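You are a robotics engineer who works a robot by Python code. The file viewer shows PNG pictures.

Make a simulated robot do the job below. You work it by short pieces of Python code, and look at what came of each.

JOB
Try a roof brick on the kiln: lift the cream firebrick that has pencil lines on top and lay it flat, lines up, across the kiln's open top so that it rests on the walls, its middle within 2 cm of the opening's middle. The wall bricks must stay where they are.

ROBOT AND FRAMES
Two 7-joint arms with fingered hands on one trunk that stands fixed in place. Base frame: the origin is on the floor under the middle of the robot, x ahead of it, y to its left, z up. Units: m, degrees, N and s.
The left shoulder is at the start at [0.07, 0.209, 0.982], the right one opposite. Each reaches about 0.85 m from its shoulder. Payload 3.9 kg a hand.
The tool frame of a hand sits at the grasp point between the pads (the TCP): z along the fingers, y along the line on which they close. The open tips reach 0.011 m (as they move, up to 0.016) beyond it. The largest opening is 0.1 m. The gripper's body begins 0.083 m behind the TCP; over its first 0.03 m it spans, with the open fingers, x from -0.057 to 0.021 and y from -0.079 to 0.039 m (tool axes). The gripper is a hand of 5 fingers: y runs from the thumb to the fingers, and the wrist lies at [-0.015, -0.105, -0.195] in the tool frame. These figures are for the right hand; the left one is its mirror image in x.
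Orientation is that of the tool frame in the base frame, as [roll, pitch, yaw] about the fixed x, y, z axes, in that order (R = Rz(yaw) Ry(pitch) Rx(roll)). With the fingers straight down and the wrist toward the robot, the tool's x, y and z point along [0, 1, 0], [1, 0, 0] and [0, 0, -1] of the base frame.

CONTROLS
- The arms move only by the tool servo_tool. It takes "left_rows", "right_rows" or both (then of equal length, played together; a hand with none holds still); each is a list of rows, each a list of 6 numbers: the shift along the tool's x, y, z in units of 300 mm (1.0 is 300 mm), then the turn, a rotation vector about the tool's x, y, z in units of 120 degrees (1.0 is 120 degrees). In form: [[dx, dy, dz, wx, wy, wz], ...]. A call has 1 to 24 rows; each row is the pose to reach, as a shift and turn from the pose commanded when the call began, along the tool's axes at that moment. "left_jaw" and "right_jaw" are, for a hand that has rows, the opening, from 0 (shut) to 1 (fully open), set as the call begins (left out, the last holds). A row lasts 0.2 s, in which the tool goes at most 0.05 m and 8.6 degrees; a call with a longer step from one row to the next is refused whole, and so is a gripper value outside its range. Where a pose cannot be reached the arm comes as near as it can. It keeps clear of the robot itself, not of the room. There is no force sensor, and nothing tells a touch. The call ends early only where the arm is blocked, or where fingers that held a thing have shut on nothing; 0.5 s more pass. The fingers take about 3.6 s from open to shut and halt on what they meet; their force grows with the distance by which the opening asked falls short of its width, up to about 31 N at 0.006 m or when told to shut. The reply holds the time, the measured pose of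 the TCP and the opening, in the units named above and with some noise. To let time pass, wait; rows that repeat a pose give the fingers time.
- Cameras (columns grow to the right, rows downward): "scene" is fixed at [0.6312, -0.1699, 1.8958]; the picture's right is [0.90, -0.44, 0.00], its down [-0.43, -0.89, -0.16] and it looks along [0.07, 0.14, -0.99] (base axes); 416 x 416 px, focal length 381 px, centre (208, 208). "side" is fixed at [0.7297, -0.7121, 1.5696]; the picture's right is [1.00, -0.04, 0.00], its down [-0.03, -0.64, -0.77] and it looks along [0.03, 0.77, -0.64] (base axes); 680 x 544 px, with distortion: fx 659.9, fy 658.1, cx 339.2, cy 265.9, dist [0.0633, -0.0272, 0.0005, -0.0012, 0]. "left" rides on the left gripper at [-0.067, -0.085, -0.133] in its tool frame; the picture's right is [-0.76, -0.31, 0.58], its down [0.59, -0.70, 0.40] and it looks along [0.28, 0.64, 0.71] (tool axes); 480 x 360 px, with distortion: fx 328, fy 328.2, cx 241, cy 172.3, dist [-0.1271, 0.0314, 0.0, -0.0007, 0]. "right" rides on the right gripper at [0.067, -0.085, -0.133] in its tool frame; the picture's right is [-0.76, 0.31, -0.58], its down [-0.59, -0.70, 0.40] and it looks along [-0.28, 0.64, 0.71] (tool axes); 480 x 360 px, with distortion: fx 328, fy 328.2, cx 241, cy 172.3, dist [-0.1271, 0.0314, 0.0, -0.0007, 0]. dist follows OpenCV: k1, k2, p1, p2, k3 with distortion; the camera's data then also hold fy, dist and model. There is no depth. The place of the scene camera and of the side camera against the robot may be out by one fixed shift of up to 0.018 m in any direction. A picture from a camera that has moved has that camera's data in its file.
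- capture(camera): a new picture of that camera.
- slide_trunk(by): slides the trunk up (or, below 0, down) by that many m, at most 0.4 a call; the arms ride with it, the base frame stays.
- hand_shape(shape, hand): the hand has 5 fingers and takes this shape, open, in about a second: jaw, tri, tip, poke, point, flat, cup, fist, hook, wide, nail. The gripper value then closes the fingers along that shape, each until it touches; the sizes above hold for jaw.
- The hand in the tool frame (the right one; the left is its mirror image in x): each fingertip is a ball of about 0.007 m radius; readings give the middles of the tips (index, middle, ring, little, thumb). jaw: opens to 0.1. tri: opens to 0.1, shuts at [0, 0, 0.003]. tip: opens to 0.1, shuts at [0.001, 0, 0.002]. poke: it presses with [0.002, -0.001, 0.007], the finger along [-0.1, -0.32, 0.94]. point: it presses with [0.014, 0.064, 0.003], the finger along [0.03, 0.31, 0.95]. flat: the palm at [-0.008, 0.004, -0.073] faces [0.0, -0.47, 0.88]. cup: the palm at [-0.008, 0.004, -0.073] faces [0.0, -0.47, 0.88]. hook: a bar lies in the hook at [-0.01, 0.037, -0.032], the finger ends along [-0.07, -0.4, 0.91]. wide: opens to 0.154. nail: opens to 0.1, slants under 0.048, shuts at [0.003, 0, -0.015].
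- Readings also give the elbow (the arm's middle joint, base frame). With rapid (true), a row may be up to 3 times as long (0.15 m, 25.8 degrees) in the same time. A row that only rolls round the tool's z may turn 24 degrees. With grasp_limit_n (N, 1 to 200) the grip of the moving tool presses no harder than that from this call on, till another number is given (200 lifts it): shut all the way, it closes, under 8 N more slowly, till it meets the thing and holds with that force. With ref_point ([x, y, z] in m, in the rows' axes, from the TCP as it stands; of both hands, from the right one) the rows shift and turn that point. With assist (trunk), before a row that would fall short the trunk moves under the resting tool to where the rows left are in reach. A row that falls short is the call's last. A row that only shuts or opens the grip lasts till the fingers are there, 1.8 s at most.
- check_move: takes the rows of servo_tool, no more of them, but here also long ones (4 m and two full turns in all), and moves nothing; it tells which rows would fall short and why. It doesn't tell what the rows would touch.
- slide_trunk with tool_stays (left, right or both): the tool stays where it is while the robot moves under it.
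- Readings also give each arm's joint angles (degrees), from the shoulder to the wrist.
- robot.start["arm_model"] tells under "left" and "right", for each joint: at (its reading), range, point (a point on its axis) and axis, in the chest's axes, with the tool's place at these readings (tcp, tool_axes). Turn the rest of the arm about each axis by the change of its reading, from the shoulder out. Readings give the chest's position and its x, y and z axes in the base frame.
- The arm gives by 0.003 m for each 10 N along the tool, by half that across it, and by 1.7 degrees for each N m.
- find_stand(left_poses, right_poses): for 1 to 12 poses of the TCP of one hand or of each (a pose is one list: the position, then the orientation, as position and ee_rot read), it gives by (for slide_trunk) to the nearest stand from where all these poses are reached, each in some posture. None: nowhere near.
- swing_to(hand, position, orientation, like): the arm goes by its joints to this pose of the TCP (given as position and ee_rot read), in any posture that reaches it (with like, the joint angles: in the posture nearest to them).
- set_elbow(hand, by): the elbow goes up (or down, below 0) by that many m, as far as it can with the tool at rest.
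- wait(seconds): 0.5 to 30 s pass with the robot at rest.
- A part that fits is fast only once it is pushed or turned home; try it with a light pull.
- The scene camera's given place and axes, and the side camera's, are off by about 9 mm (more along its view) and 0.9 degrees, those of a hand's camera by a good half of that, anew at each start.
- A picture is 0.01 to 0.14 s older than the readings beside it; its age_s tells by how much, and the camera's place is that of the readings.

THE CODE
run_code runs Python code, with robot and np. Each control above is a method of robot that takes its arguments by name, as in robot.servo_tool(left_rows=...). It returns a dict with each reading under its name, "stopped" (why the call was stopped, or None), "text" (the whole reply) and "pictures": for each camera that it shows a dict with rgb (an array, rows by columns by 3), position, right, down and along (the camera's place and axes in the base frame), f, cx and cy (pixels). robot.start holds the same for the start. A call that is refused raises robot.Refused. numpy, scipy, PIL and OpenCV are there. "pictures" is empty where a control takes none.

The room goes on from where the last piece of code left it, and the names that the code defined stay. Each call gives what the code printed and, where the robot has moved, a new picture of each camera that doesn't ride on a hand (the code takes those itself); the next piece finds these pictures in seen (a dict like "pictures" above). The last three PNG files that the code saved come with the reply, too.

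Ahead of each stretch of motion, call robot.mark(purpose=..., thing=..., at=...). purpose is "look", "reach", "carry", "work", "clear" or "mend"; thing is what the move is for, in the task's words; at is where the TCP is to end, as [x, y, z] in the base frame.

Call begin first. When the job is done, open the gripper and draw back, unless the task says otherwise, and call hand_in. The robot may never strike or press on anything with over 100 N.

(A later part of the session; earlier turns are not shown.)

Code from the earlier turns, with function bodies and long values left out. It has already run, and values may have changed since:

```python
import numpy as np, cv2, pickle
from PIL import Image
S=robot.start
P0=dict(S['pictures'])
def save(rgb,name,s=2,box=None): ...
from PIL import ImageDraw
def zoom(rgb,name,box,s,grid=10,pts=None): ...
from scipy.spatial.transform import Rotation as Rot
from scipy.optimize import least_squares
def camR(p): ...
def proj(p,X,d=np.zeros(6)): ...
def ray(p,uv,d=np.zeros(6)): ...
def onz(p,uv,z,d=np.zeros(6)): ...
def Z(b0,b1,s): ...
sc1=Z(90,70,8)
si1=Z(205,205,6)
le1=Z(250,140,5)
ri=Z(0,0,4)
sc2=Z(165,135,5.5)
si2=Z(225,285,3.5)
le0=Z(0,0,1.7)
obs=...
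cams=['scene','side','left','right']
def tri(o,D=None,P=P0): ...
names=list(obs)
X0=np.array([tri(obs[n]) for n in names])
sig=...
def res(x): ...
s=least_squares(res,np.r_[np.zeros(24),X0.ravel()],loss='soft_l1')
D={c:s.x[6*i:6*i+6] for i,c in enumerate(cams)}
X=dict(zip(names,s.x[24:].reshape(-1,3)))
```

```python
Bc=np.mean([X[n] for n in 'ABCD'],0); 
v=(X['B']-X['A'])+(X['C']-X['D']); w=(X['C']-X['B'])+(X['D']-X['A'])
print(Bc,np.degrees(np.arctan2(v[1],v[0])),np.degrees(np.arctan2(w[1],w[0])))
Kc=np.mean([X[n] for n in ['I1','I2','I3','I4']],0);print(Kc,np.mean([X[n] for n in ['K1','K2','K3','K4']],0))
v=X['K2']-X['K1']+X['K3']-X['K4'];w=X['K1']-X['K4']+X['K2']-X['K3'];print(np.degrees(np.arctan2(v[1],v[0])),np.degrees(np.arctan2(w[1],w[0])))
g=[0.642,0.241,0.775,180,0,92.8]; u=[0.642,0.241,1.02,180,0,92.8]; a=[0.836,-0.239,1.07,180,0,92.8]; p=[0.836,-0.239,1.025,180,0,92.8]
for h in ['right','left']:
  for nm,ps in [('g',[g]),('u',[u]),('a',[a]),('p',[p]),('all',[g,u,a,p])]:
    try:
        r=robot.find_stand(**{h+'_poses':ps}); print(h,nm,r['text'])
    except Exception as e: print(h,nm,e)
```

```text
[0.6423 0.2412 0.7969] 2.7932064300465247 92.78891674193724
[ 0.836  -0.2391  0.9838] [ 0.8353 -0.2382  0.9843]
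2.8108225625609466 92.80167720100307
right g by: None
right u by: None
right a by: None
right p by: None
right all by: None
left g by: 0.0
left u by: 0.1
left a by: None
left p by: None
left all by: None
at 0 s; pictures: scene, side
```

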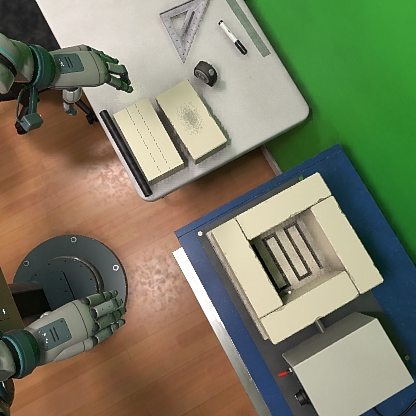

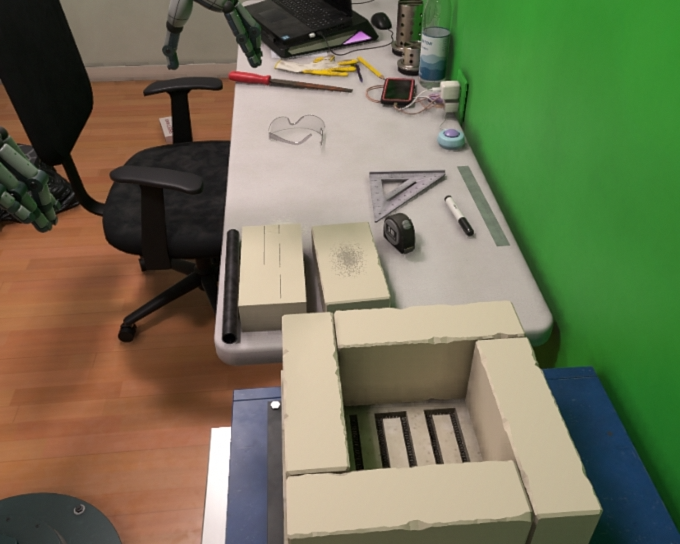

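```python
AM=S['arm_model']
def rod(a,t):
    K=np.array([[0,-a[2],a[1]],[a[2],0,-a[0]],[-a[1],a[0],0]]);return np.eye(3)+np.sin(t)*K+(1-np.cos(t))*K@K
MD={}
for h in AM:
    m=AM[h];ax=np.array(m['axis']);ax/=np.linalg.norm(ax,axis=1)[:,None]
    Rt=np.array(m['tool_axes']).T;U,_,Vt=np.linalg.svd(Rt)
    MD[h]=dict(at=np.array(m['at']),rg=np.array(m['range']),pt=np.array(m['point']),ax=ax,tcp=np.array(m['tcp']),R=U@Vt)
def fk(h,q,cz=0.9814,full=False):
    m=MD[h];R=np.eye(3);t=np.array([-0.0005,0.0004,cz]);pts=[];axs=[]
    for i in range(7):
        p=m['pt'][i];pts.append(R@p+t);axs.append(R@m['ax'][i])
        Ri=rod(m['ax'][i],np.radians(q[i]-m['at'][i]))
        t=t+R@(p-Ri@p);R=R@Ri
    if full: return R@m['tcp']+t,R@m['R'],np.array(pts),np.array(axs)
    return R@m['tcp']+t,R@m['R']
for h in ['right','left']:
    p,R,pts,axs=fk(h,np.zeros(7),0,True)
    print(h,p,R,pts,axs,sep='\n')
    p,R,pts,axs=fk(h,MD[h]['at'],0,True)
    print('in tool',(pts-p)@R,axs@R,sep='\n')
```

```text
right
[ 0.0361 -0.1934 -0.844 ]
[[ 0.0001  0.7986 -0.6019]
 [ 1.     -0.0001 -0.    ]
 [-0.0001 -0.6019 -0.7986]]
[[ 0.0695 -0.1391  0.    ]
 [ 0.0695 -0.2083  0.    ]
 [ 0.0696 -0.2083 -0.0865]
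 [ 0.0399 -0.2083 -0.2882]
 [ 0.0695 -0.2084 -0.396 ]
 [ 0.0694 -0.2085 -0.6251]
 [ 0.0694 -0.2084 -0.68  ]]
[[ 0.     -1.      0.    ]
 [-1.      0.     -0.    ]
 [ 0.     -0.0001 -1.    ]
 [ 0.0001  1.     -0.    ]
 [ 0.     -0.0001 -1.    ]
 [-0.0001 -0.8659 -0.5001]
 [-0.0001 -0.0001 -1.    ]]
in tool
[[ 0.0069 -0.337   0.2059]
 [-0.0623 -0.337   0.2058]
 [-0.1216 -0.3257  0.1439]
 [-0.2402 -0.2836 -0.0165]
 [-0.1806 -0.2228 -0.0889]
 [-0.015  -0.1052 -0.1949]
 [-0.015  -0.0721 -0.151 ]]
[[-1.     -0.0003 -0.0005]
 [-0.0004  0.9836  0.1803]
 [-0.6853  0.1311 -0.7164]
 [ 0.3086 -0.8388 -0.4486]
 [ 0.723   0.5133 -0.4624]
 [ 0.8563  0.1981  0.477 ]
 [ 0.      0.6019  0.7986]]
left
[ 0.0361  0.194  -0.844 ]
[[ 0.      0.7986 -0.6018]
 [ 1.     -0.0001  0.    ]
 [-0.     -0.6018 -0.7986]]
[[ 0.0695  0.1399  0.    ]
 [ 0.0695  0.2091  0.    ]
 [ 0.0695  0.2092 -0.0864]
 [ 0.0398  0.2091 -0.2881]
 [ 0.0695  0.2091 -0.3959]
 [ 0.0695  0.209  -0.625 ]
 [ 0.0694  0.2091 -0.68  ]]
[[ 0.     -1.      0.    ]
 [ 1.      0.      0.    ]
 [-0.      0.0001  1.    ]
 [ 0.      1.     -0.    ]
 [-0.      0.      1.    ]
 [-0.0001 -0.8659  0.5002]
 [ 0.      0.      1.    ]]
in tool
[[-0.0611 -0.5183  0.213 ]
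 [ 0.0081 -0.5183  0.213 ]
 [ 0.0276 -0.4928  0.1328]
 [ 0.062  -0.4064 -0.0487]
 [ 0.0548 -0.3155 -0.1133]
 [ 0.015  -0.1052 -0.195 ]
 [ 0.015  -0.0722 -0.1511]]
[[-1.     -0.0008  0.0001]
 [ 0.0007 -0.9533 -0.302 ]
 [-0.2244 -0.2945  0.9289]
 [ 0.9043  0.2923  0.3112]
 [ 0.174  -0.9179  0.3567]
 [-0.6965 -0.7119 -0.0899]
 [ 0.     -0.6018 -0.7987]]
at 0 s; pictures: none, as the robot has not moved
```

```python
robot.mark(purpose="reach",thing="cream firebrick with pencil lines",at=[0.642,0.238,0.781])
r=robot.hand_shape(shape='wide',hand='right');print(r['text'])
def cap(c): return robot.capture(camera=c)['pictures'][c]
P1={c:cap(c) for c in cams}
zoom(P1['scene']['rgb'],'a.png',(0,260,160,416),7)
zoom(P1['side']['rgb'],'b.png',(0,0,300,260),4)
save(np.hstack([P0['right']['rgb'],P1['right']['rgb']]),'c.png',1.8)
```

```text
time: 0.9
left_position: [0.5881, 0.2012, 1.1953]
left_ee_rot: [179.9, 0.0, 90.0]
left_finger_gap: 0.1001
left_shape: jaw
left_fingertips: [[-0.0057, 0.0545, -0.0004], [0.0117, 0.0568, 0.0044], [0.0279, 0.058, 0.0], [0.0431, 0.0545, -0.0209], [0.0005, -0.0578, 0.0029]]
left_joint angles: [162.5, 13.0, 21.8, 55.8, -0.1, -88.7, 36.5]
left_elbow: [0.1823, 0.2631, 1.2425]
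right_position: [0.4071, -0.1466, 1.1878]
right_ee_rot: [-179.9, 0.0, 89.9]
right_finger_gap: 0.1513
right_shape: wide
right_fingertips: [[0.0065, 0.0822, -0.0184], [-0.0114, 0.0811, -0.0129], [-0.0282, 0.081, -0.0164], [-0.0472, 0.0757, -0.042], [-0.002, -0.085, -0.0125]]
right_joint angles: [169.6, 43.3, 65.0, 95.6, 82.3, 114.5, -171.5]
right_elbow: [0.1237, -0.3881, 1.2045]
trunk travel left (down, up): [-0.624, 0.216]
chest position: [-0.0005, 0.0004, 0.9814]
chest axes: [[1.0, 0.0, 0.0], [0.0, 1.0, 0.0], [0.0, 0.0, 1.0]]
at 1 s; pictures: scene, side, a.png, b.png, c.png
```

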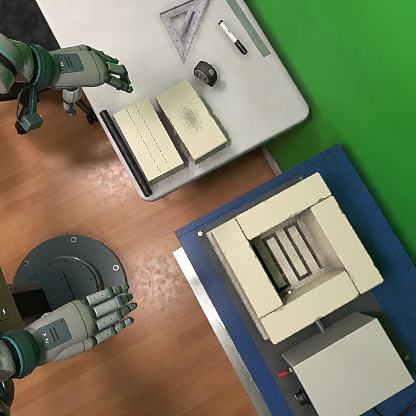

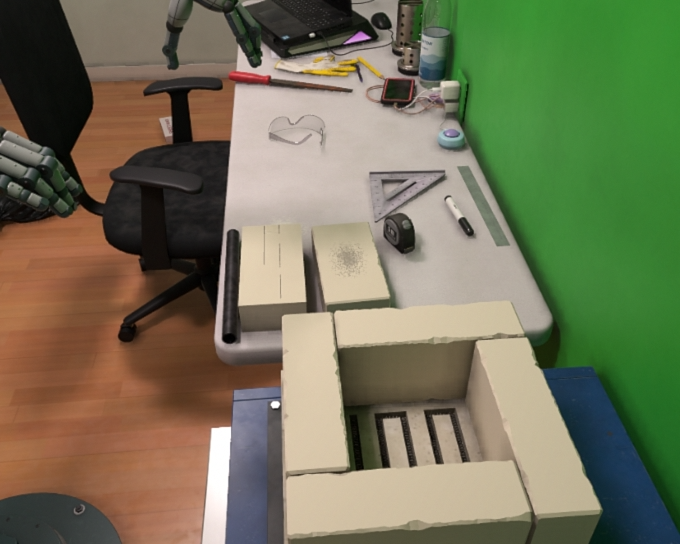

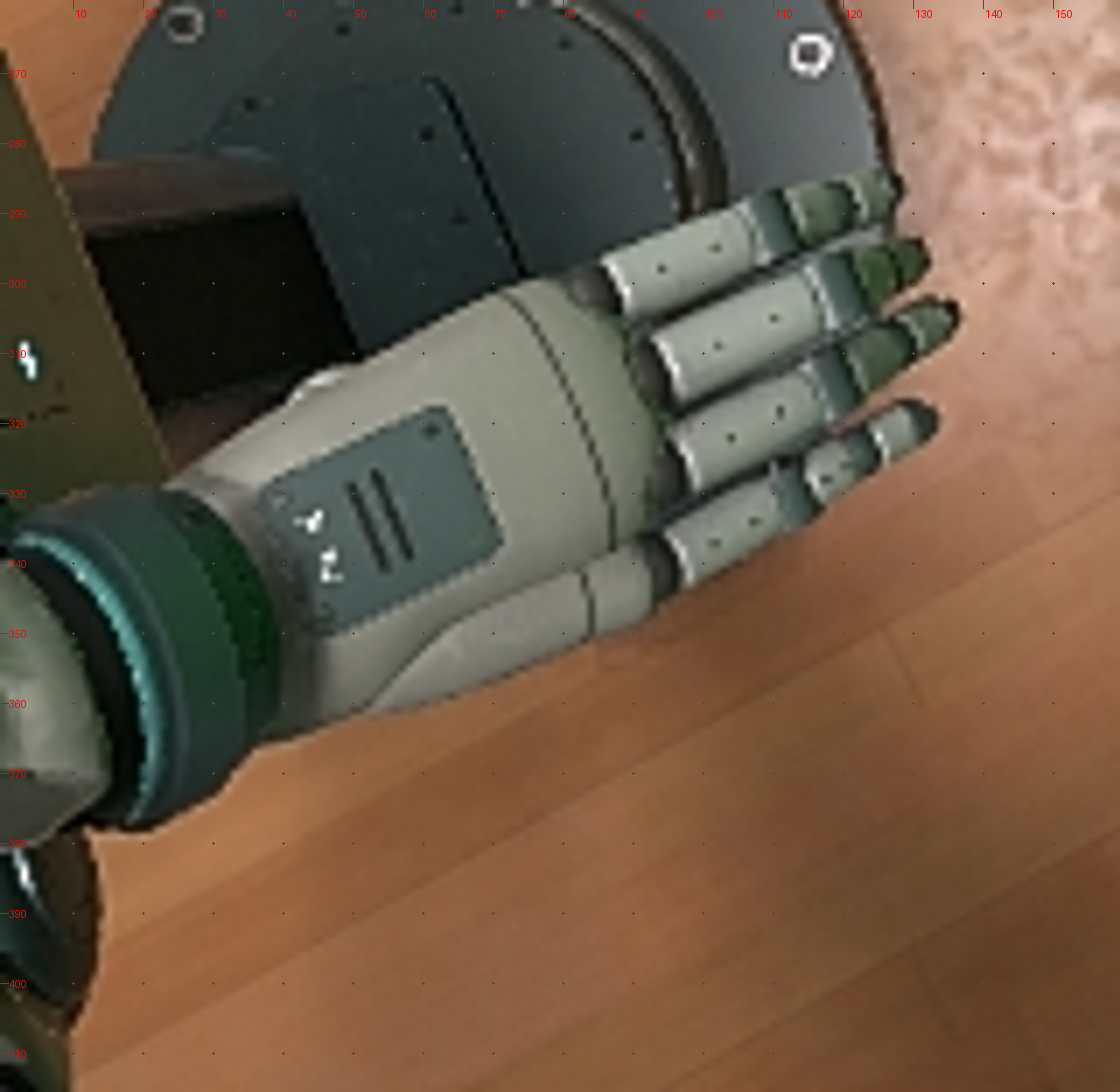

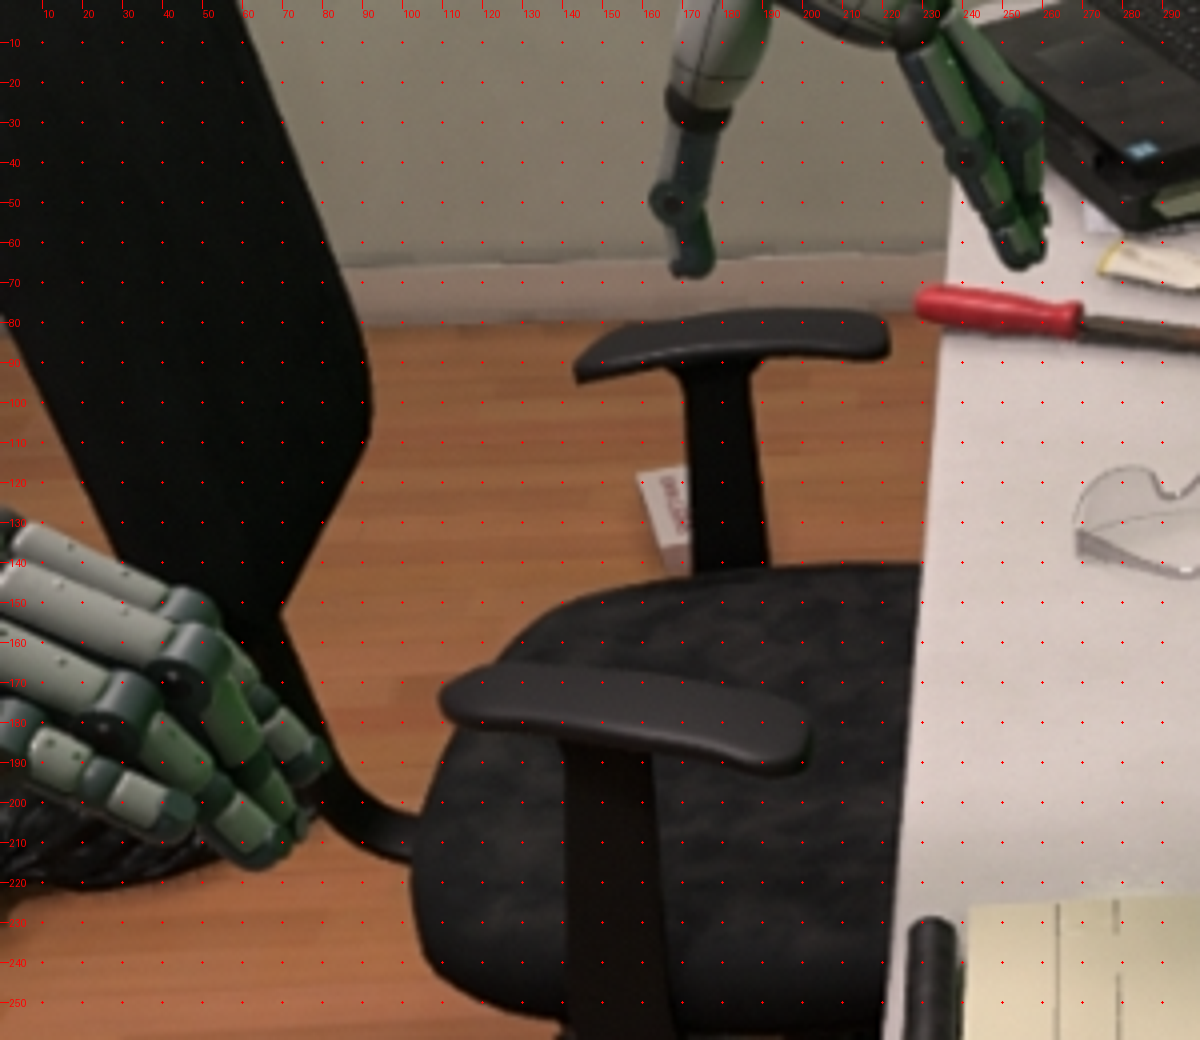

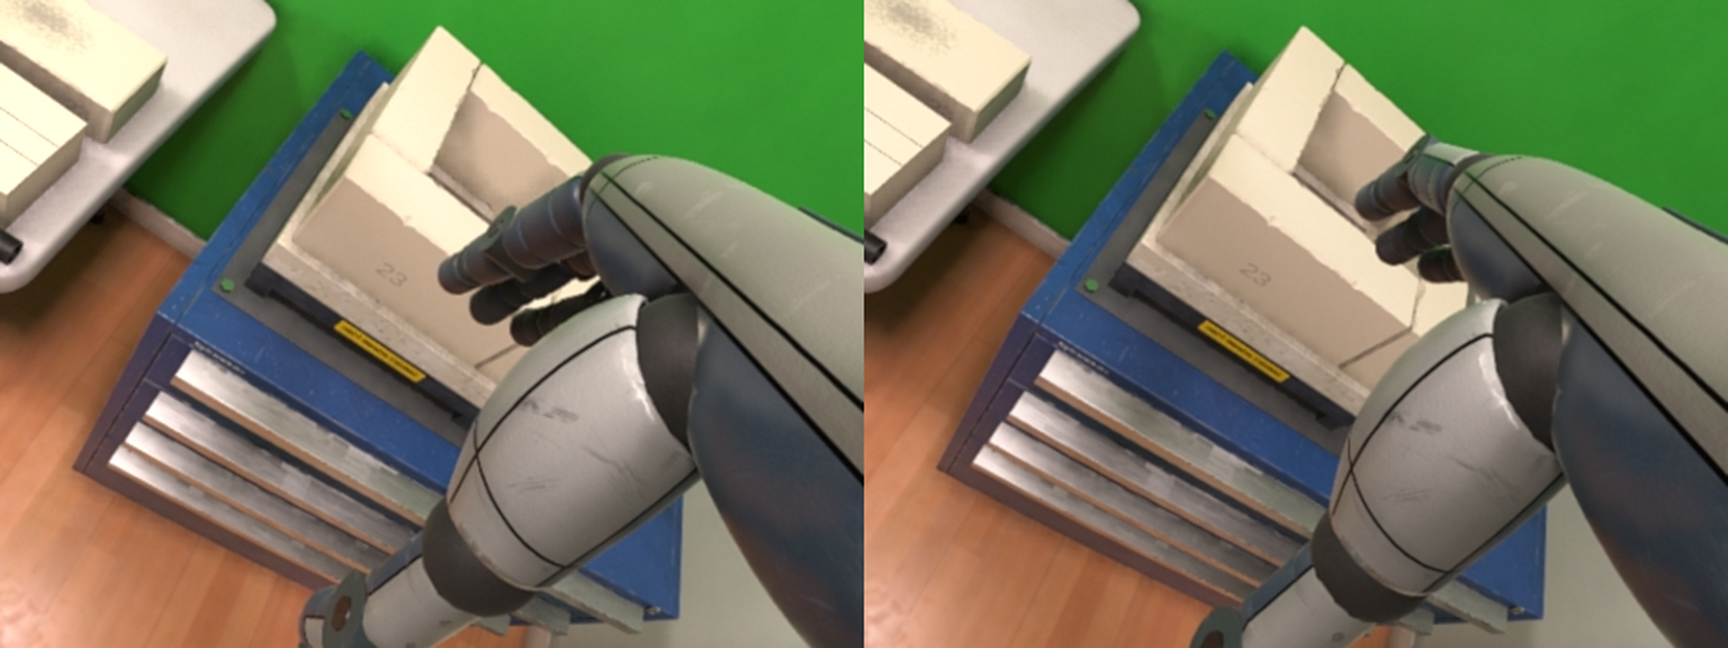

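```python
def Rz(a): return Rot.from_euler('z',a,degrees=True).as_matrix()
def Ry(a): return Rot.from_euler('y',a,degrees=True).as_matrix()
def Rx(a): return Rot.from_euler('x',a,degrees=True).as_matrix()
Rdown=np.array([[0,1,0],[1,0,0],[0,0,-1.]]).T
def Rg(yaw,phi,th=0): return Rz(yaw)@Rdown@Ry(phi)@Rx(-th)
def eul(R): return Rot.from_matrix(R).as_euler('xyz',degrees=True)
print(Rg(0,30,5)@np.array([-0.015,-0.105,-0.195]))
def stand(p,R,h='right'):
    r=robot.find_stand(**{h+'_poses':[[float(v) for v in np.r_[p,eul(R)]]]}); return r.get('by')
import time
for yaw,phi,th in [(-87.2,40,0),(-87.2,30,0),(-42,25,0),(2.8,10,12)]:
    R=Rg(yaw,phi,th);lo,hi=0.72,0.88;b=None;t0=time.time()
    for i in range(6):
        m=(lo+hi)/2;by=stand([m,-0.239,1.03],R)
        if by is None: hi=m
        else: lo=m;b=by
    wv=np.array([lo,-0.239,1.03])+R@np.array([-0.015,-0.105,-0.195])-np.array([0.0695,-0.2083,0.9814+(b or 0)])
    print(yaw,phi,th,lo,b,wv,np.linalg.norm(wv),time.time()-t0)
```

```text
[-0.1216 -0.1055  0.1528]
-87.2 40 0 0.8025 0.2 [ 0.5912  0.0675 -0.0117] 0.5951539940511021 0.2935612201690674
-87.2 30 0 0.7775000000000001 0.2 [0.5925 0.0688 0.01  ] 0.5965740814978154 0.23710179328918457
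-42 25 0 0.8075000000000001 0.2 [ 0.5957 -0.0318  0.019 ] 0.596879424482609 0.24549245834350586
2.8 10 12 0.8 0.2 [ 0.5896 -0.0817  0.0123] 0.5953453654316229 0.24647140502929688
at 1 s; pictures: scene, side
```

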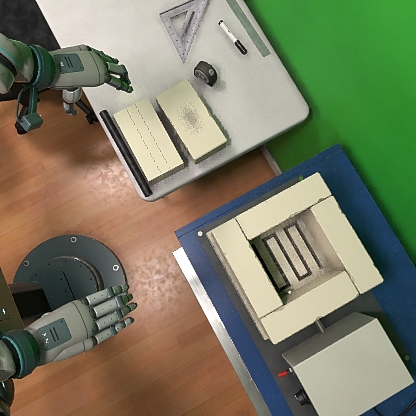

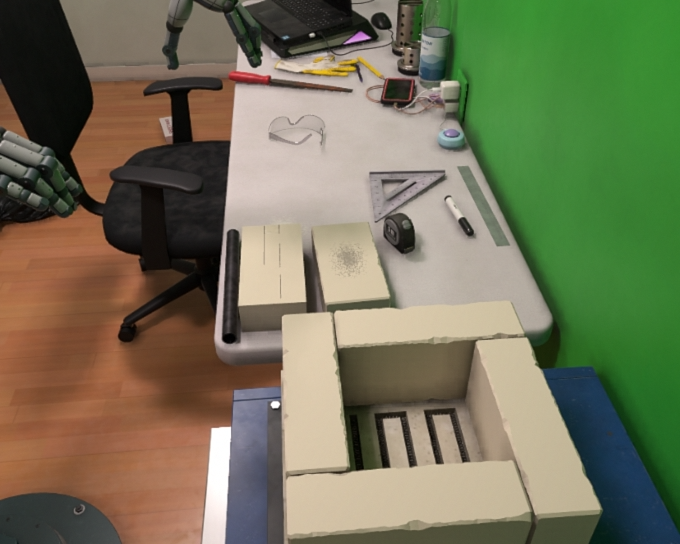

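```python
def pose(r,h='right'): return np.array(r[h+'_position']),Rot.from_euler('xyz',r[h+'_ee_rot'],degrees=True).as_matrix()
def rows_of(p0,R0,ps):
    return [[float(v) for v in np.r_[R0.T@(np.array(p)-p0)/0.3, np.degrees(Rot.from_matrix(R0.T@R).as_rotvec())/120]] for p,R in ps]
last=r
p0,R0=pose(r,'left')
WL=np.array([0.015,-0.105,-0.195]);WR=np.array([-0.015,-0.105,-0.195])
ps=[(p0+np.array([0.005*i,0,0]),R0) for i in range(1,18)]
for i,(p,R) in enumerate(ps): print(i+1,round(np.linalg.norm(p+R@WL-np.array([0.0695,0.209,0.9814])),4),end='; ')
c=robot.check_move(left_rows=rows_of(p0,R0,ps));print(c['text']);print(c.keys())
```

```text
1 0.5848; 2 0.5884; 3 0.592; 4 0.5957; 5 0.5993; 6 0.603; 7 0.6067; 8 0.6104; 9 0.6141; 10 0.6178; 11 0.6216; 12 0.6254; 13 0.6292; 14 0.633; 15 0.6368; 16 0.6406; 17 0.6445; left hand would fall short: row 14, 15, 16, 17 (row 14: the arm is stretched; short by 0.005 m and 0.0 degrees; the last pose is in reach with the trunk moved by 0.15 m; with assist the robot looks for a place from which the rows are in reach)
left fingertips at the last pose, as now bent (base frame): [[0.728, 0.195, 1.195], [0.73, 0.212, 1.191], [0.731, 0.229, 1.195], [0.727, 0.244, 1.216], [0.615, 0.201, 1.192]]
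dict_keys(['stopped', 'text', 'left hand would fall short', 'left fingertips at the last pose, as now bent (base frame)', 'pictures'])
at 1 s; pictures: scene, side
```

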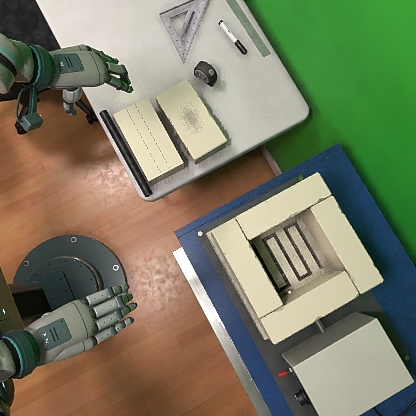

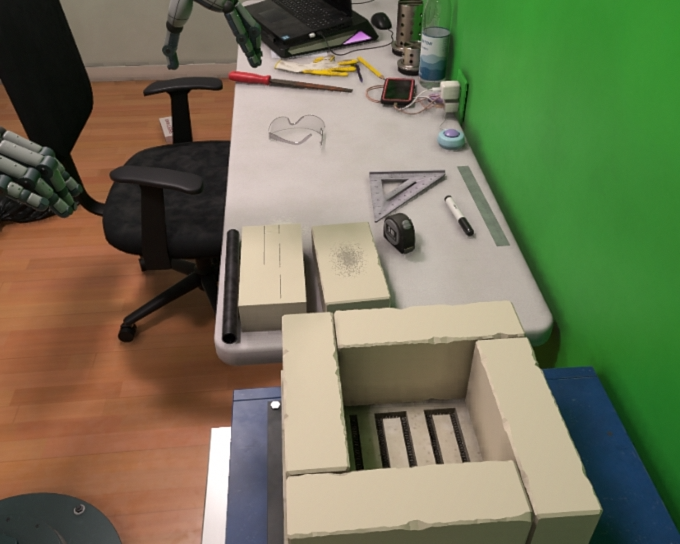

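```python
def tips(r,h='right'):
    p,R=pose(r,h);return p+np.array(r[h+'_fingertips'])@R.T
T=np.vstack([tips(last,'right'),tips(last,'left')])
zoom(P1['side']['rgb'],'a.png',(150,0,280,85),10,pts=proj(P1['side'],T,D['side']))
zoom(P1['side']['rgb'],'b1.png',(0,115,95,240),8,pts=proj(P1['side'],T,D['side']))
zoom(P0['side']['rgb'],'b0.png',(0,115,95,240),8,pts=proj(P1['side'],tips(S),D['side']))
Image.fromarray(np.hstack([np.array(Image.open('b0.png')),np.array(Image.open('b1.png'))])).save('b.png')
zoom(P1['scene']['rgb'],'c.png',(0,20,160,370),4,pts=proj(P1['scene'],T,D['scene']))
import os;os.remove('b0.png');os.remove('b1.png')
```

```text
at 1 s; pictures: a.png, b.png, c.png
```

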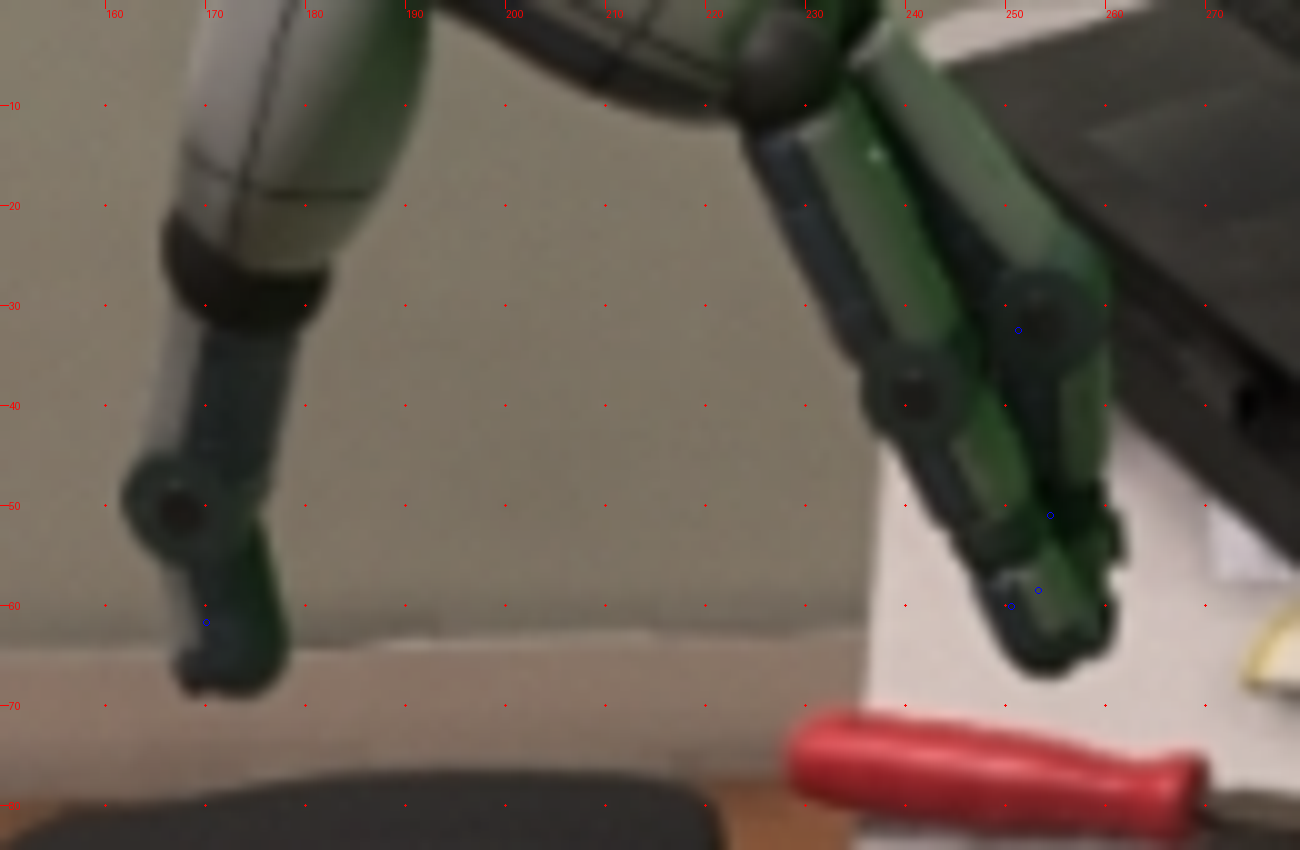

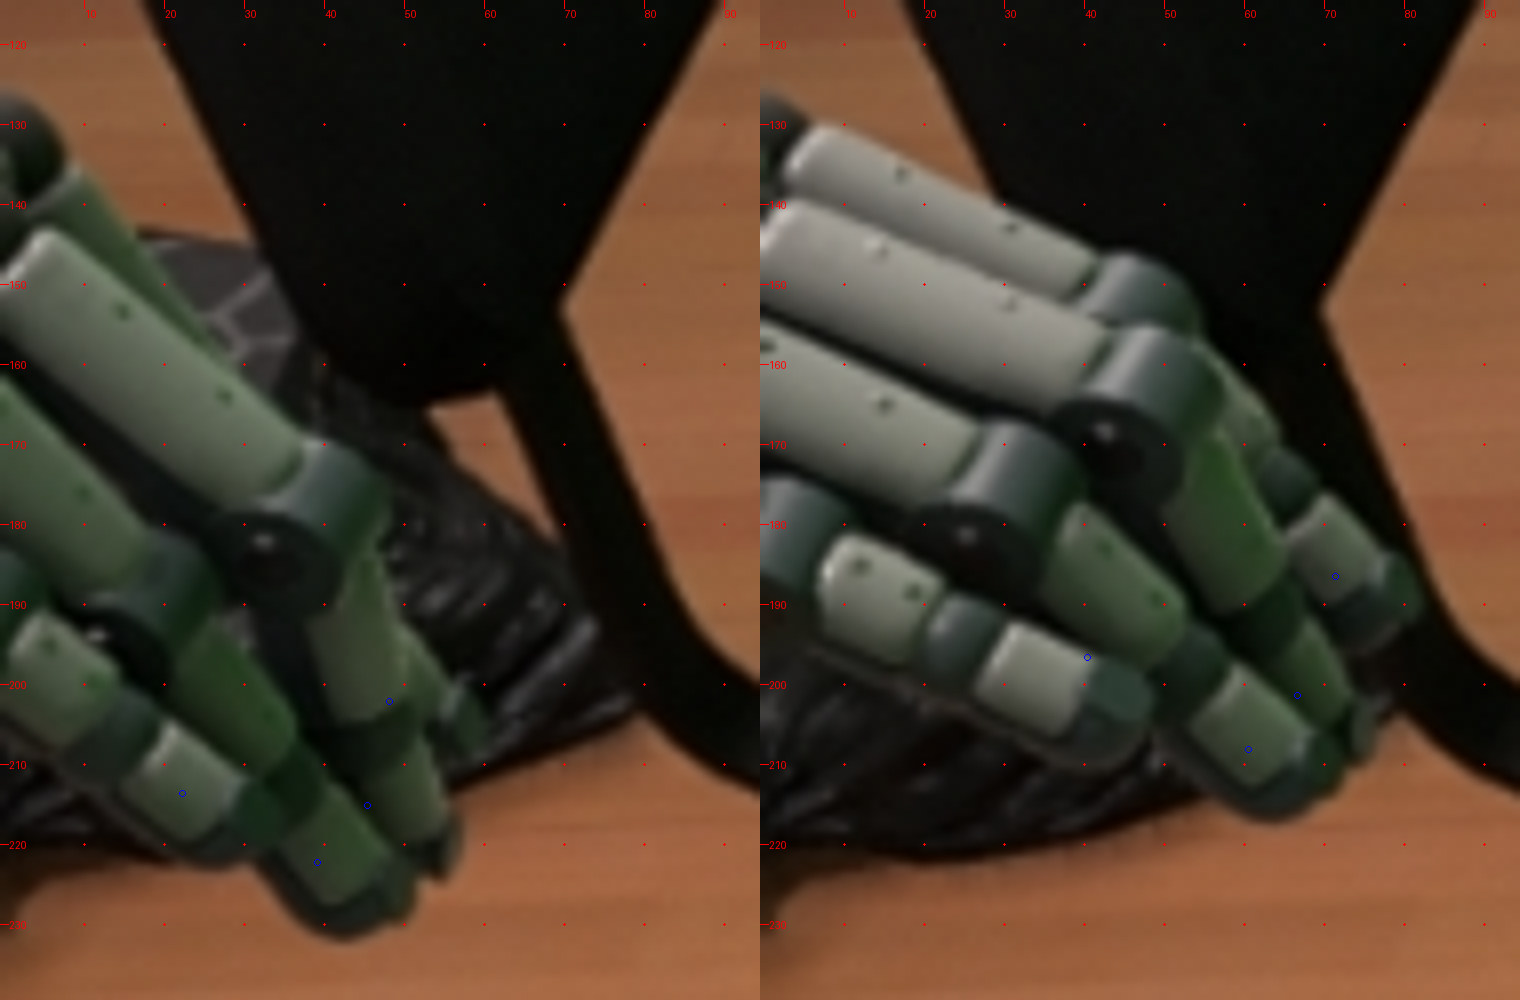

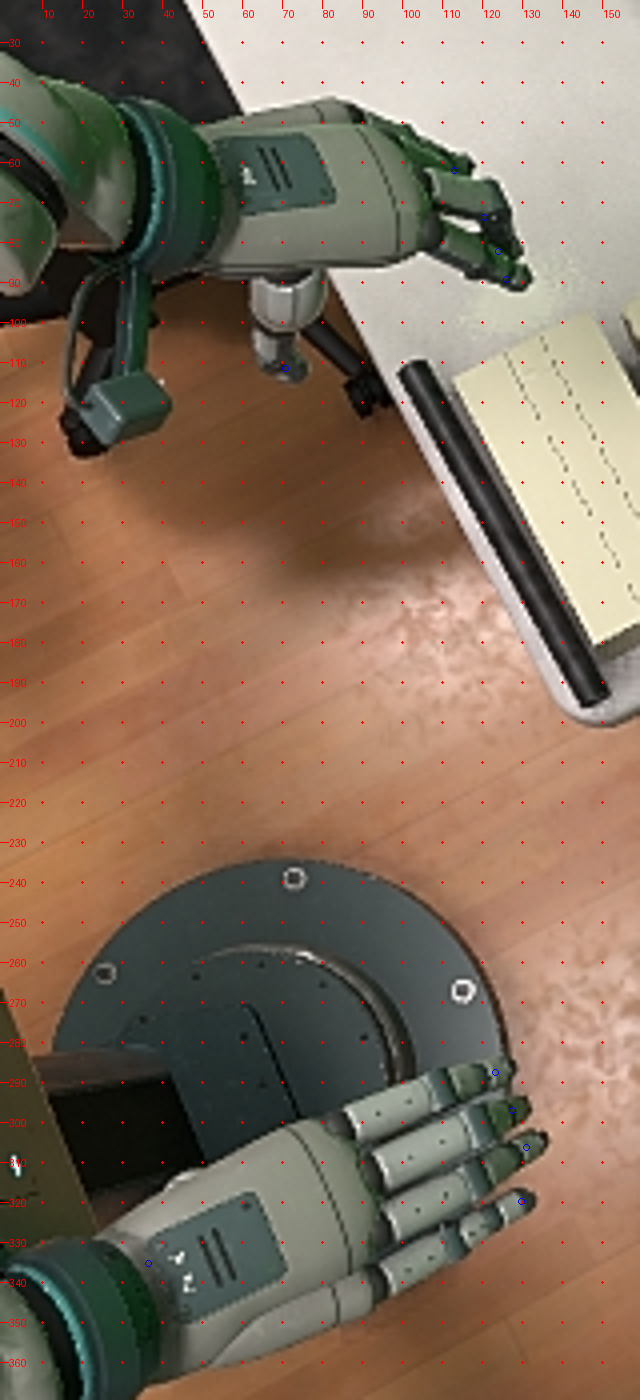

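```python
TL=tips(last,'left');TW=tips(last);TJ=tips(S)
known=[('side',TL[4],(173,64)),('side',TL[0],(254.2,62.3)),('side',TW[0],(75.1,189.3)),('side',TW[2],(63.9,210.1)),('side',TJ[2],(42.6,224.8)),
('scene',TL[4],(72,111.5)),('scene',TL[0],(127.8,88.8)),('scene',TW[0],(125.0,286.8)),('scene',TW[1],(128.5,296.8)),('scene',TW[2],(132.8,305.4)),
('right',TW[0],(283.4,111.7)),('right',TW[1],(293.4,137.3)),('right',TJ[0],(253.4,152.3)),('right',TJ[1],(270.6,169.5)),('right',TJ[2],(292.3,182.8))]
def res2(x):
    D={c:x[6*i:6*i+6] for i,c in enumerate(cams)}
    return np.concatenate([res(x)]+[(proj(P0[c],T,D[c])[0]-uv)/(2.5 if c=='right' else 1.2) for c,T,uv in known])
s2=least_squares(res2,s.x,loss='soft_l1')
D={c:s2.x[6*i:6*i+6] for i,c in enumerate(cams)};X=dict(zip(names,s2.x[24:].reshape(-1,3)))
print(s2.cost,s2.fun[-30:])
for c in cams: print(c,D[c][:3],np.degrees(D[c][3:]))
for n in names: print(n,X[n])
Bc=np.mean([X[n] for n in 'ABCD'],0);Kc=np.mean([X[n] for n in ['I1','I2','I3','I4','K1','K2','K3','K4']],0);print(Bc,Kc)
def tool_onx(uv,x,h,r=last,cam='side'):
    p,R=pose(r,h);c,v=ray(P0[cam],uv,D[cam]);c=R.T@(c-p);v=R.T@v;return c+v*(x-c[0])/v[0]
zl=Z(150,0,10);zr=Z(0,115,8)
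for nm,uv,x in [('th tip',(235,645),0),('th IP',(195,505),0),('th MCP',(245,265),0),('ix tip',(1047,628),-0.006),('ix DIP',(995,530),-.007),('ix PIP',(920,385),-0.009),('ix MCP',(790,55),-.012),('mid PIP',(1045,305),.011),('palm',(700,125),-0.01),('palm2',(550,75),-0.01)]:
    print(nm,tool_onx(zl(*uv),x,'left'))
for nm,uv,x in [('J mid PIP',(300,535),-.011),('J mid DIP',(370,740),-.011),('J ring PIP',(135,615),-.029),('J ring DIP',(270,790),-.029),('J ring tip',(345,882),-.028),('J lit DIP',(110,735),-.046),('J lit tip',(225,815),-.046),
 ('W mid PIP',(1135-760,415),-.011),('W mid DIP',(1255-760,615),-.011),('W ring PIP',(995-760,510),-.029),('W ring DIP',(1175-760,675),-.029),('W ring tip',(515,765),-.028),('W ix PIP',(1115-760,325),.009),('W ix DIP',(1265-760,505),.007),('W lit PIP',(15,540),-.047),('W lit DIP',(200,645),-.047),('W lit tip',(338,715),-.047)]:
    print(nm,tool_onx(zr(*uv),x,'right'))
```

```text
16.90910402997325 [ 0.082  -0.2375 -0.5457 -0.0564 -0.2634 -0.217   0.0733  0.5674 -0.0018  0.025   0.3157 -0.2567 -0.1801  0.0422 -0.2283  0.0903  0.4082 -0.2761 -0.2426
  0.1943 -0.4175 -0.0067  1.0503 -1.1447  0.0335  0.1216 -0.3257  0.1289  0.3323 -0.0018]
scene [-0.0001  0.0017  0.0161] [-0.3642  0.3129 -0.0138]
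side [-0.0009  0.0002  0.0098] [ 0.5955 -0.2892 -0.0743]
left [-0.0026  0.0005 -0.0043] [ 0.0979 -0.2262 -0.1398]
right [ 0.004   0.0006 -0.0019] [-0.2372  0.0524  0.0836]
A [0.5873 0.1216 0.8034]
B [0.7023 0.1272 0.8033]
C [0.6905 0.356  0.803 ]
D [0.5761 0.3502 0.8035]
Ab [0.5875 0.1216 0.7416]
A2 [0.734  0.1234 0.8006]
B2 [0.8456 0.1335 0.8018]
C2 [0.8245 0.3602 0.8011]
D2 [0.7123 0.3464 0.8017]
A2b [0.7366 0.1229 0.7421]
K1 [ 0.6777 -0.0986  0.9885]
K2 [ 0.9707 -0.0844  0.9891]
K2b [ 0.9726 -0.1467  0.9895]
K3 [ 0.9853 -0.3761  0.9894]
K4 [ 0.6925 -0.3916  0.9896]
bolt [ 0.6559 -0.0778  0.7876]
bolt2 [ 0.9926 -0.0612  0.7854]
cab1 [ 0.5912 -0.0402  0.779 ]
cab2 [ 1.1489 -0.0145  0.7787]
I1 [ 0.7467 -0.1588  0.9895]
I2 [ 0.9121 -0.1529  0.9886]
I3 [ 0.9177 -0.3184  0.9879]
I4 [ 0.7522 -0.3241  0.9889]
pipe1 [0.5692 0.0947 0.7545]
[0.639  0.2388 0.8033] [ 0.8319 -0.2381  0.9889]
th tip [-0.     -0.0579  0.0031]
th IP [ 0.     -0.06   -0.0167]
th MCP [ 0.     -0.0477 -0.0492]
ix tip [-0.006   0.0554 -0.0004]
ix DIP [-0.007   0.0496 -0.0147]
ix PIP [-0.009   0.0417 -0.0355]
ix MCP [-0.012   0.0296 -0.0798]
mid PIP [ 0.011   0.0576 -0.0389]
palm [-0.01    0.0166 -0.0704]
palm2 [-0.01   -0.0021 -0.0769]
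J mid PIP [-0.011   0.0574 -0.0386]
J mid DIP [-0.011   0.0573 -0.0095]
J ring PIP [-0.029   0.0449 -0.0393]
J ring DIP [-0.029   0.0527 -0.0147]
J ring tip [-0.028   0.057  -0.0005]
J lit DIP [-0.046   0.0462 -0.0342]
J lit tip [-0.046   0.0554 -0.023 ]
W mid PIP [-0.011   0.0705 -0.0546]
W mid DIP [-0.011   0.0766 -0.0271]
W ring PIP [-0.029   0.06   -0.0531]
W ring DIP [-0.029   0.0736 -0.0305]
W ring tip [-0.028  0.081 -0.017]
W ix PIP [ 0.009   0.0624 -0.0551]
W ix DIP [ 0.007   0.0739 -0.0313]
W lit PIP [-0.047   0.0447 -0.0606]
W lit DIP [-0.047   0.0601 -0.0467]
W lit tip [-0.047   0.0722 -0.0371]
at 1 s; pictures: none, as the robot has not moved
```

```python
from scipy.spatial.transform import Slerp
def ik(h,p,R,q0,cz=0.9814,w=0.002):
    rg=MD[h]['rg'];q0=np.clip(q0,rg[:,0]+.01,rg[:,1]-.01)
    def f(q):
        a,B=fk(h,q,cz);return np.r_[(a-p)*100,Rot.from_matrix(R.T@B).as_rotvec()*20,(q-q0)*w]
    s=least_squares(f,q0,bounds=(rg[:,0],rg[:,1]));return s.x,np.linalg.norm(s.fun[:3])/100,np.degrees(np.linalg.norm(s.fun[3:6])/20)
def bez(pts,t):
    pts=np.array(pts,float)
    while len(pts)>1: pts=pts[:-1]*(1-t)+pts[1:]*t
    return pts[0]
def path(ctrl,Ra,Rb,n,rot_end=1.0,ease=0.25):
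    tt=np.linspace(0,1,400);C=np.array([bez(ctrl,t) for t in tt]);L=np.r_[0,np.cumsum(np.linalg.norm(np.diff(C,axis=0),axis=1))]
    u=(np.arange(n)+.5)/n;v=np.minimum(1,np.minimum(u,1-u)/ease);sv=np.cumsum(v)/v.sum()
    sl=Slerp([0,1],Rot.from_matrix([Ra,Rb]))
    return [(bez(ctrl,np.interp(a*L[-1],L,tt)),sl(min(1,a/rot_end)).as_matrix()) for a in sv]
TH=9.0
RG=Rg(2.8,0,TH)
eL=Rz(2.8)@np.array([0,1.,0]);eW=Rz(2.8)@np.array([1.,0,0])
G=Bc+eL*0.005+np.array([0,0,-0.019]);PRE=G+np.array([0,0,0.05])
p0,R0=pose(last)
ps=path([p0,[0.43,-0.06,0.93],[0.60,0.2,0.90],PRE],R0,RG,20,0.9)
q=np.array(last['right_joint angles'])
for p,R in ps+[(G,RG)]:
    q,e,er=ik('right',p,R,q);print(p,np.round(q),round(e,4),round(er,2),fk('right',q,full=True)[2][3])
c=robot.check_move(right_rows=rows_of(p0,R0,ps+[(G,RG),(G+[0,0,.06],RG),([0.76,0,0.845],RG),([0.826,-0.233,0.818],RG)]));print(c['text'])
for p in [G+[0,0,.06],[0.76,0,0.845],[0.826,-0.233,0.818]]:
    q,e,er=ik('right',np.array(p),RG,q);print(p,np.round(q),round(e,4),round(er,2),fk('right',q,full=True)[2][3])
```

```text
[ 0.4074 -0.1453  1.1841] [ 169.   43.   65.   96.   82.  114. -171.] 0.0 0.0 [ 0.1238 -0.387   1.2028]
[ 0.4086 -0.1413  1.1729] [ 169.   44.   65.   99.   82.  113. -168.] 0.0 0.0 [ 0.1259 -0.3905  1.1995]
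[ 0.411  -0.134   1.1546] [ 167.   45.   66.  102.   82.  110. -164.] 0.0 0.0 [ 0.1298 -0.3948  1.1947]
[ 0.4154 -0.1224  1.1297] [ 165.   46.   67.  107.   82.  106. -159.] 0.0 0.0 [ 0.1366 -0.3981  1.1897]
[ 0.4226 -0.1054  1.0991] [ 162.   46.   67.  111.   81.  102. -152.] 0.0 0.0 [ 0.1475 -0.3976  1.1863]
[ 0.4328 -0.0839  1.0673] [ 158.   45.   68.  115.   79.   97. -145.] 0.0 0.0 [ 0.1629 -0.3909  1.186 ]
[ 0.445  -0.0599  1.0382] [ 154.   41.   68.  116.   77.   92. -138.] 0.0 0.0 [ 0.1814 -0.3779  1.1879]
[ 0.4591 -0.0339  1.0116] [ 150.   37.   68.  116.   74.   88. -132.] 0.0 0.0 [ 0.2021 -0.359   1.1902]
[ 0.4746 -0.0063  0.9876] [ 146.   31.   68.  114.   72.   85. -126.] 0.0 0.0 [ 0.2238 -0.3352  1.1911]
[0.4914 0.0225 0.966 ] [ 142.   26.   68.  111.   69.   82. -122.] 0.0 0.0 [ 0.245  -0.3078  1.1893]
[0.5093 0.0521 0.9466] [ 138.   19.   68.  106.   67.   80. -118.] 0.0 0.0 [ 0.2645 -0.2778  1.184 ]
[0.528  0.0824 0.9289] [ 135.   13.   67.  100.   65.   78. -116.] 0.0 0.0 [ 0.2815 -0.2462  1.1751]
[0.5474 0.1129 0.9126] [ 131.    6.   67.   93.   64.   77. -115.] 0.0 0.0 [ 0.2956 -0.2138  1.1625]
[0.5674 0.1436 0.8972] [ 127.   -0.   66.   84.   63.   75. -116.] 0.0 0.0 [ 0.3064 -0.1806  1.1458]
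[0.5879 0.1742 0.8822] [ 123.   -7.   65.   74.   63.   74. -117.] 0.0 0.0 [ 0.3137 -0.1465  1.1245]
[0.6066 0.2012 0.868 ] [ 118.  -14.   65.   63.   63.   73. -120.] 0.0 0.0 [ 0.3165 -0.1147  1.1004]
[0.6211 0.2213 0.8555] [ 114.  -19.   64.   53.   64.   72. -123.] 0.0 0.0 [ 0.3152 -0.0878  1.0763]
[0.6313 0.2346 0.8449] [ 108.  -23.   67.   44.   58.   74. -128.] 0.0 0.0 [ 0.3154 -0.0705  1.0481]
[0.637  0.2417 0.8372] [  95.  -23.   89.   40.   30.   83. -136.] 0.0013 0.38 [ 0.3224 -0.0684  1.0016]
[0.6388 0.2437 0.8343] [  94.  -23.   90.   40.   28.   82. -136.] 0.0026 0.75 [ 0.3226 -0.0684  0.9977]
[0.6388 0.2437 0.7843] [  87.  -23.   90.   40.   23.   79. -133.] 0.0025 0.72 [ 0.3229 -0.0684  0.9687]
right hand would fall short: row 19, 20, 21, 22, 24 (row 19: joint 2 at its end (1 is at the shoulder); short by 0.012 m and 0.0 degrees; another posture of the arm reaches the last pose; with assist the robot looks for a place from which the rows are in reach)
right fingertips at the last pose, as now bent (base frame): [[0.904, -0.222, 0.85], [0.905, -0.239, 0.844], [0.905, -0.256, 0.848], [0.897, -0.275, 0.871], [0.741, -0.237, 0.818]]
[0.6388 0.2437 0.8443] [  95.  -23.   90.   40.   29.   83. -137.] 0.0028 0.81 [ 0.3222 -0.0684  1.0033]
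[0.76, 0, 0.845] [  92.    9.   95.   52.   36.   71. -153.] 0.0 0.0 [ 0.3585 -0.2257  0.9919]
[0.826, -0.233, 0.818] [ 100.   22.   62.   38.   90.   42. -172.] 0.0064 2.91 [ 0.3449 -0.2913  1.0162]
at 1 s; pictures: scene, side
```

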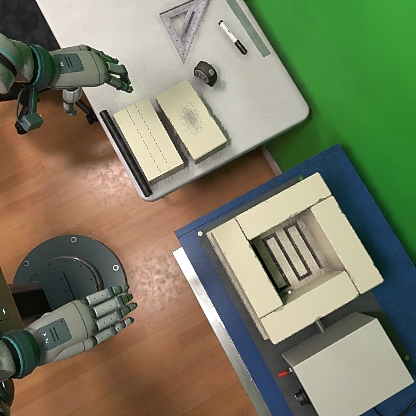

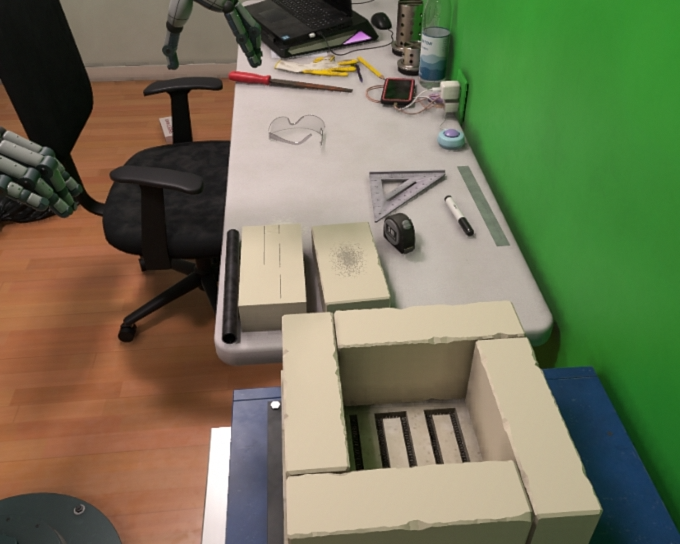

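```python
def Rb(yaw,phi,th): # lean phi along the brick, then tilt th about the brick's long axis
    return Rz(yaw)@Ry(-th)@Rdown@Ry(phi)
SH=lambda cz:np.array([0.0695,-0.2083,cz])
def maxx(R,y=-0.236,z=1.036,cz=1.197,L=0.626):
    w=R@WR;d=np.array([0,y,z])+w-SH(cz);return 0.0695+np.sqrt(L*L-d[1]**2-d[2]**2)-w[0]
for phi in [0,6,10,15]:
  for br,qq in [('+',[90,-20,88,50,28,80,-135]),('-',[90,-20,88,50,-100,-80,0])]:
    R=Rb(2.8,phi,9);q,e,er=ik('right',G,R,np.array(qq,float));print('phi',phi,br,'pick',np.round(q),round(e,4),round(er,2))
    for yaw in [2.8,-3,-10]:
        R=Rb(yaw,phi,9);x=maxx(R);q2=q.copy()
        for a in np.linspace(0.1,1,10):
            q2,e,er=ik('right',(G+[0,0,.26])*(1-a)+a*np.array([x,-0.236,1.036]),R,q2,1.197)
        print('     yaw',yaw,'x',round(x,4),np.round(q2),round(e,4),round(er,2))
```

```text
phi 0 + pick [  87.  -23.   90.   40.   23.   79. -133.] 0.0025 0.72
     yaw 2.8 x 0.8267 [ 100.   22.   62.   38.   90.   42. -172.] 0.0069 3.14
     yaw -3 x 0.8291 [  98.   17.   63.   30.   88.   46. -172.] 0.003 1.14
     yaw -10 x 0.8298 [  90.   13.  100.   21.   49.   58. -172.] 0.0001 0.02
phi 0 - pick [  87.  -23.   90.   40. -112.  -80.   92.] 0.0025 0.72
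     yaw 2.8 x 0.8267 [ 88.  15. 108.  20. -93. -56.  17.] 0.0 0.01
     yaw -3 x 0.8291 [ 89.  14. 105.  20. -98. -56.  27.] 0.0 0.01
     yaw -10 x 0.8298 [  90.   13.  100.   20. -100.  -58.   39.] 0.0 0.01
phi 6 + pick [  87.  -19.   89.   45.   26.   75. -128.] 0.0 0.0
     yaw 2.8 x 0.8234 [  99.   26.   67.   41.   90.   41. -172.] 0.0086 4.14
     yaw -3 x 0.8283 [  97.   21.   68.   33.   89.   45. -172.] 0.0044 1.84
     yaw -10 x 0.832 [  92.   15.   88.   21.   69.   53. -172.] 0.0003 0.08
phi 6 - pick [  85.  -19.   94.   45. -116.  -77.   93.] 0.0 0.01
     yaw 2.8 x 0.8234 [ 87.  16. 114.  20. -91. -57.  14.] 0.0 0.01
     yaw -3 x 0.8283 [ 87.  15. 112.  20. -96. -56.  23.] 0.0 0.01
     yaw -10 x 0.832 [  88.   14.  109.   20. -101.  -56.   35.] 0.0 0.01
phi 10 + pick [  86.  -15.   91.   50.   25.   73. -125.] 0.0 0.0
     yaw 2.8 x 0.8207 [  98.   29.   71.   43.   90.   41. -172.] 0.0097 4.85
     yaw -3 x 0.8273 [  96.   24.   72.   35.   90.   44. -172.] 0.0055 2.37
     yaw -10 x 0.833 [  93.   17.   80.   23.   81.   49. -172.] 0.0007 0.24
phi 10 - pick [  82.  -15.   97.   50. -119.  -76.   94.] 0.0 0.01
     yaw 2.8 x 0.8207 [ 86.  17. 119.  20. -90. -58.  12.] 0.0 0.01
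     yaw -3 x 0.8273 [ 86.  16. 117.  20. -95. -56.  21.] 0.0 0.01
     yaw -10 x 0.833 [  86.   15.  114.   20. -101.  -56.   32.] 0.0 0.01
phi 15 + pick [  84.  -11.   93.   55.   24.   70. -121.] 0.0 0.0
     yaw 2.8 x 0.8168 [  96.   32.   76.   46.   90.   40. -172.] 0.011 5.78
     yaw -3 x 0.8254 [  94.   27.   77.   38.   90.   43. -172.] 0.0068 3.1
     yaw -10 x 0.8335 [  93.   20.   80.   26.   87.   46. -172.] 0.0017 0.61
phi 15 - pick [  79.  -12.  101.   55. -123.  -73.   95.] 0.0 0.01
     yaw 2.8 x 0.8168 [ 84.  18. 125.  20. -88. -60.  10.] 0.0 0.01
     yaw -3 x 0.8254 [ 84.  17. 123.  20. -93. -57.  18.] 0.0 0.01
     yaw -10 x 0.8335 [  85.   16.  120.   20. -100.  -55.   29.] 0.0 0.01
at 1 s; pictures: none, as the robot has not moved
```

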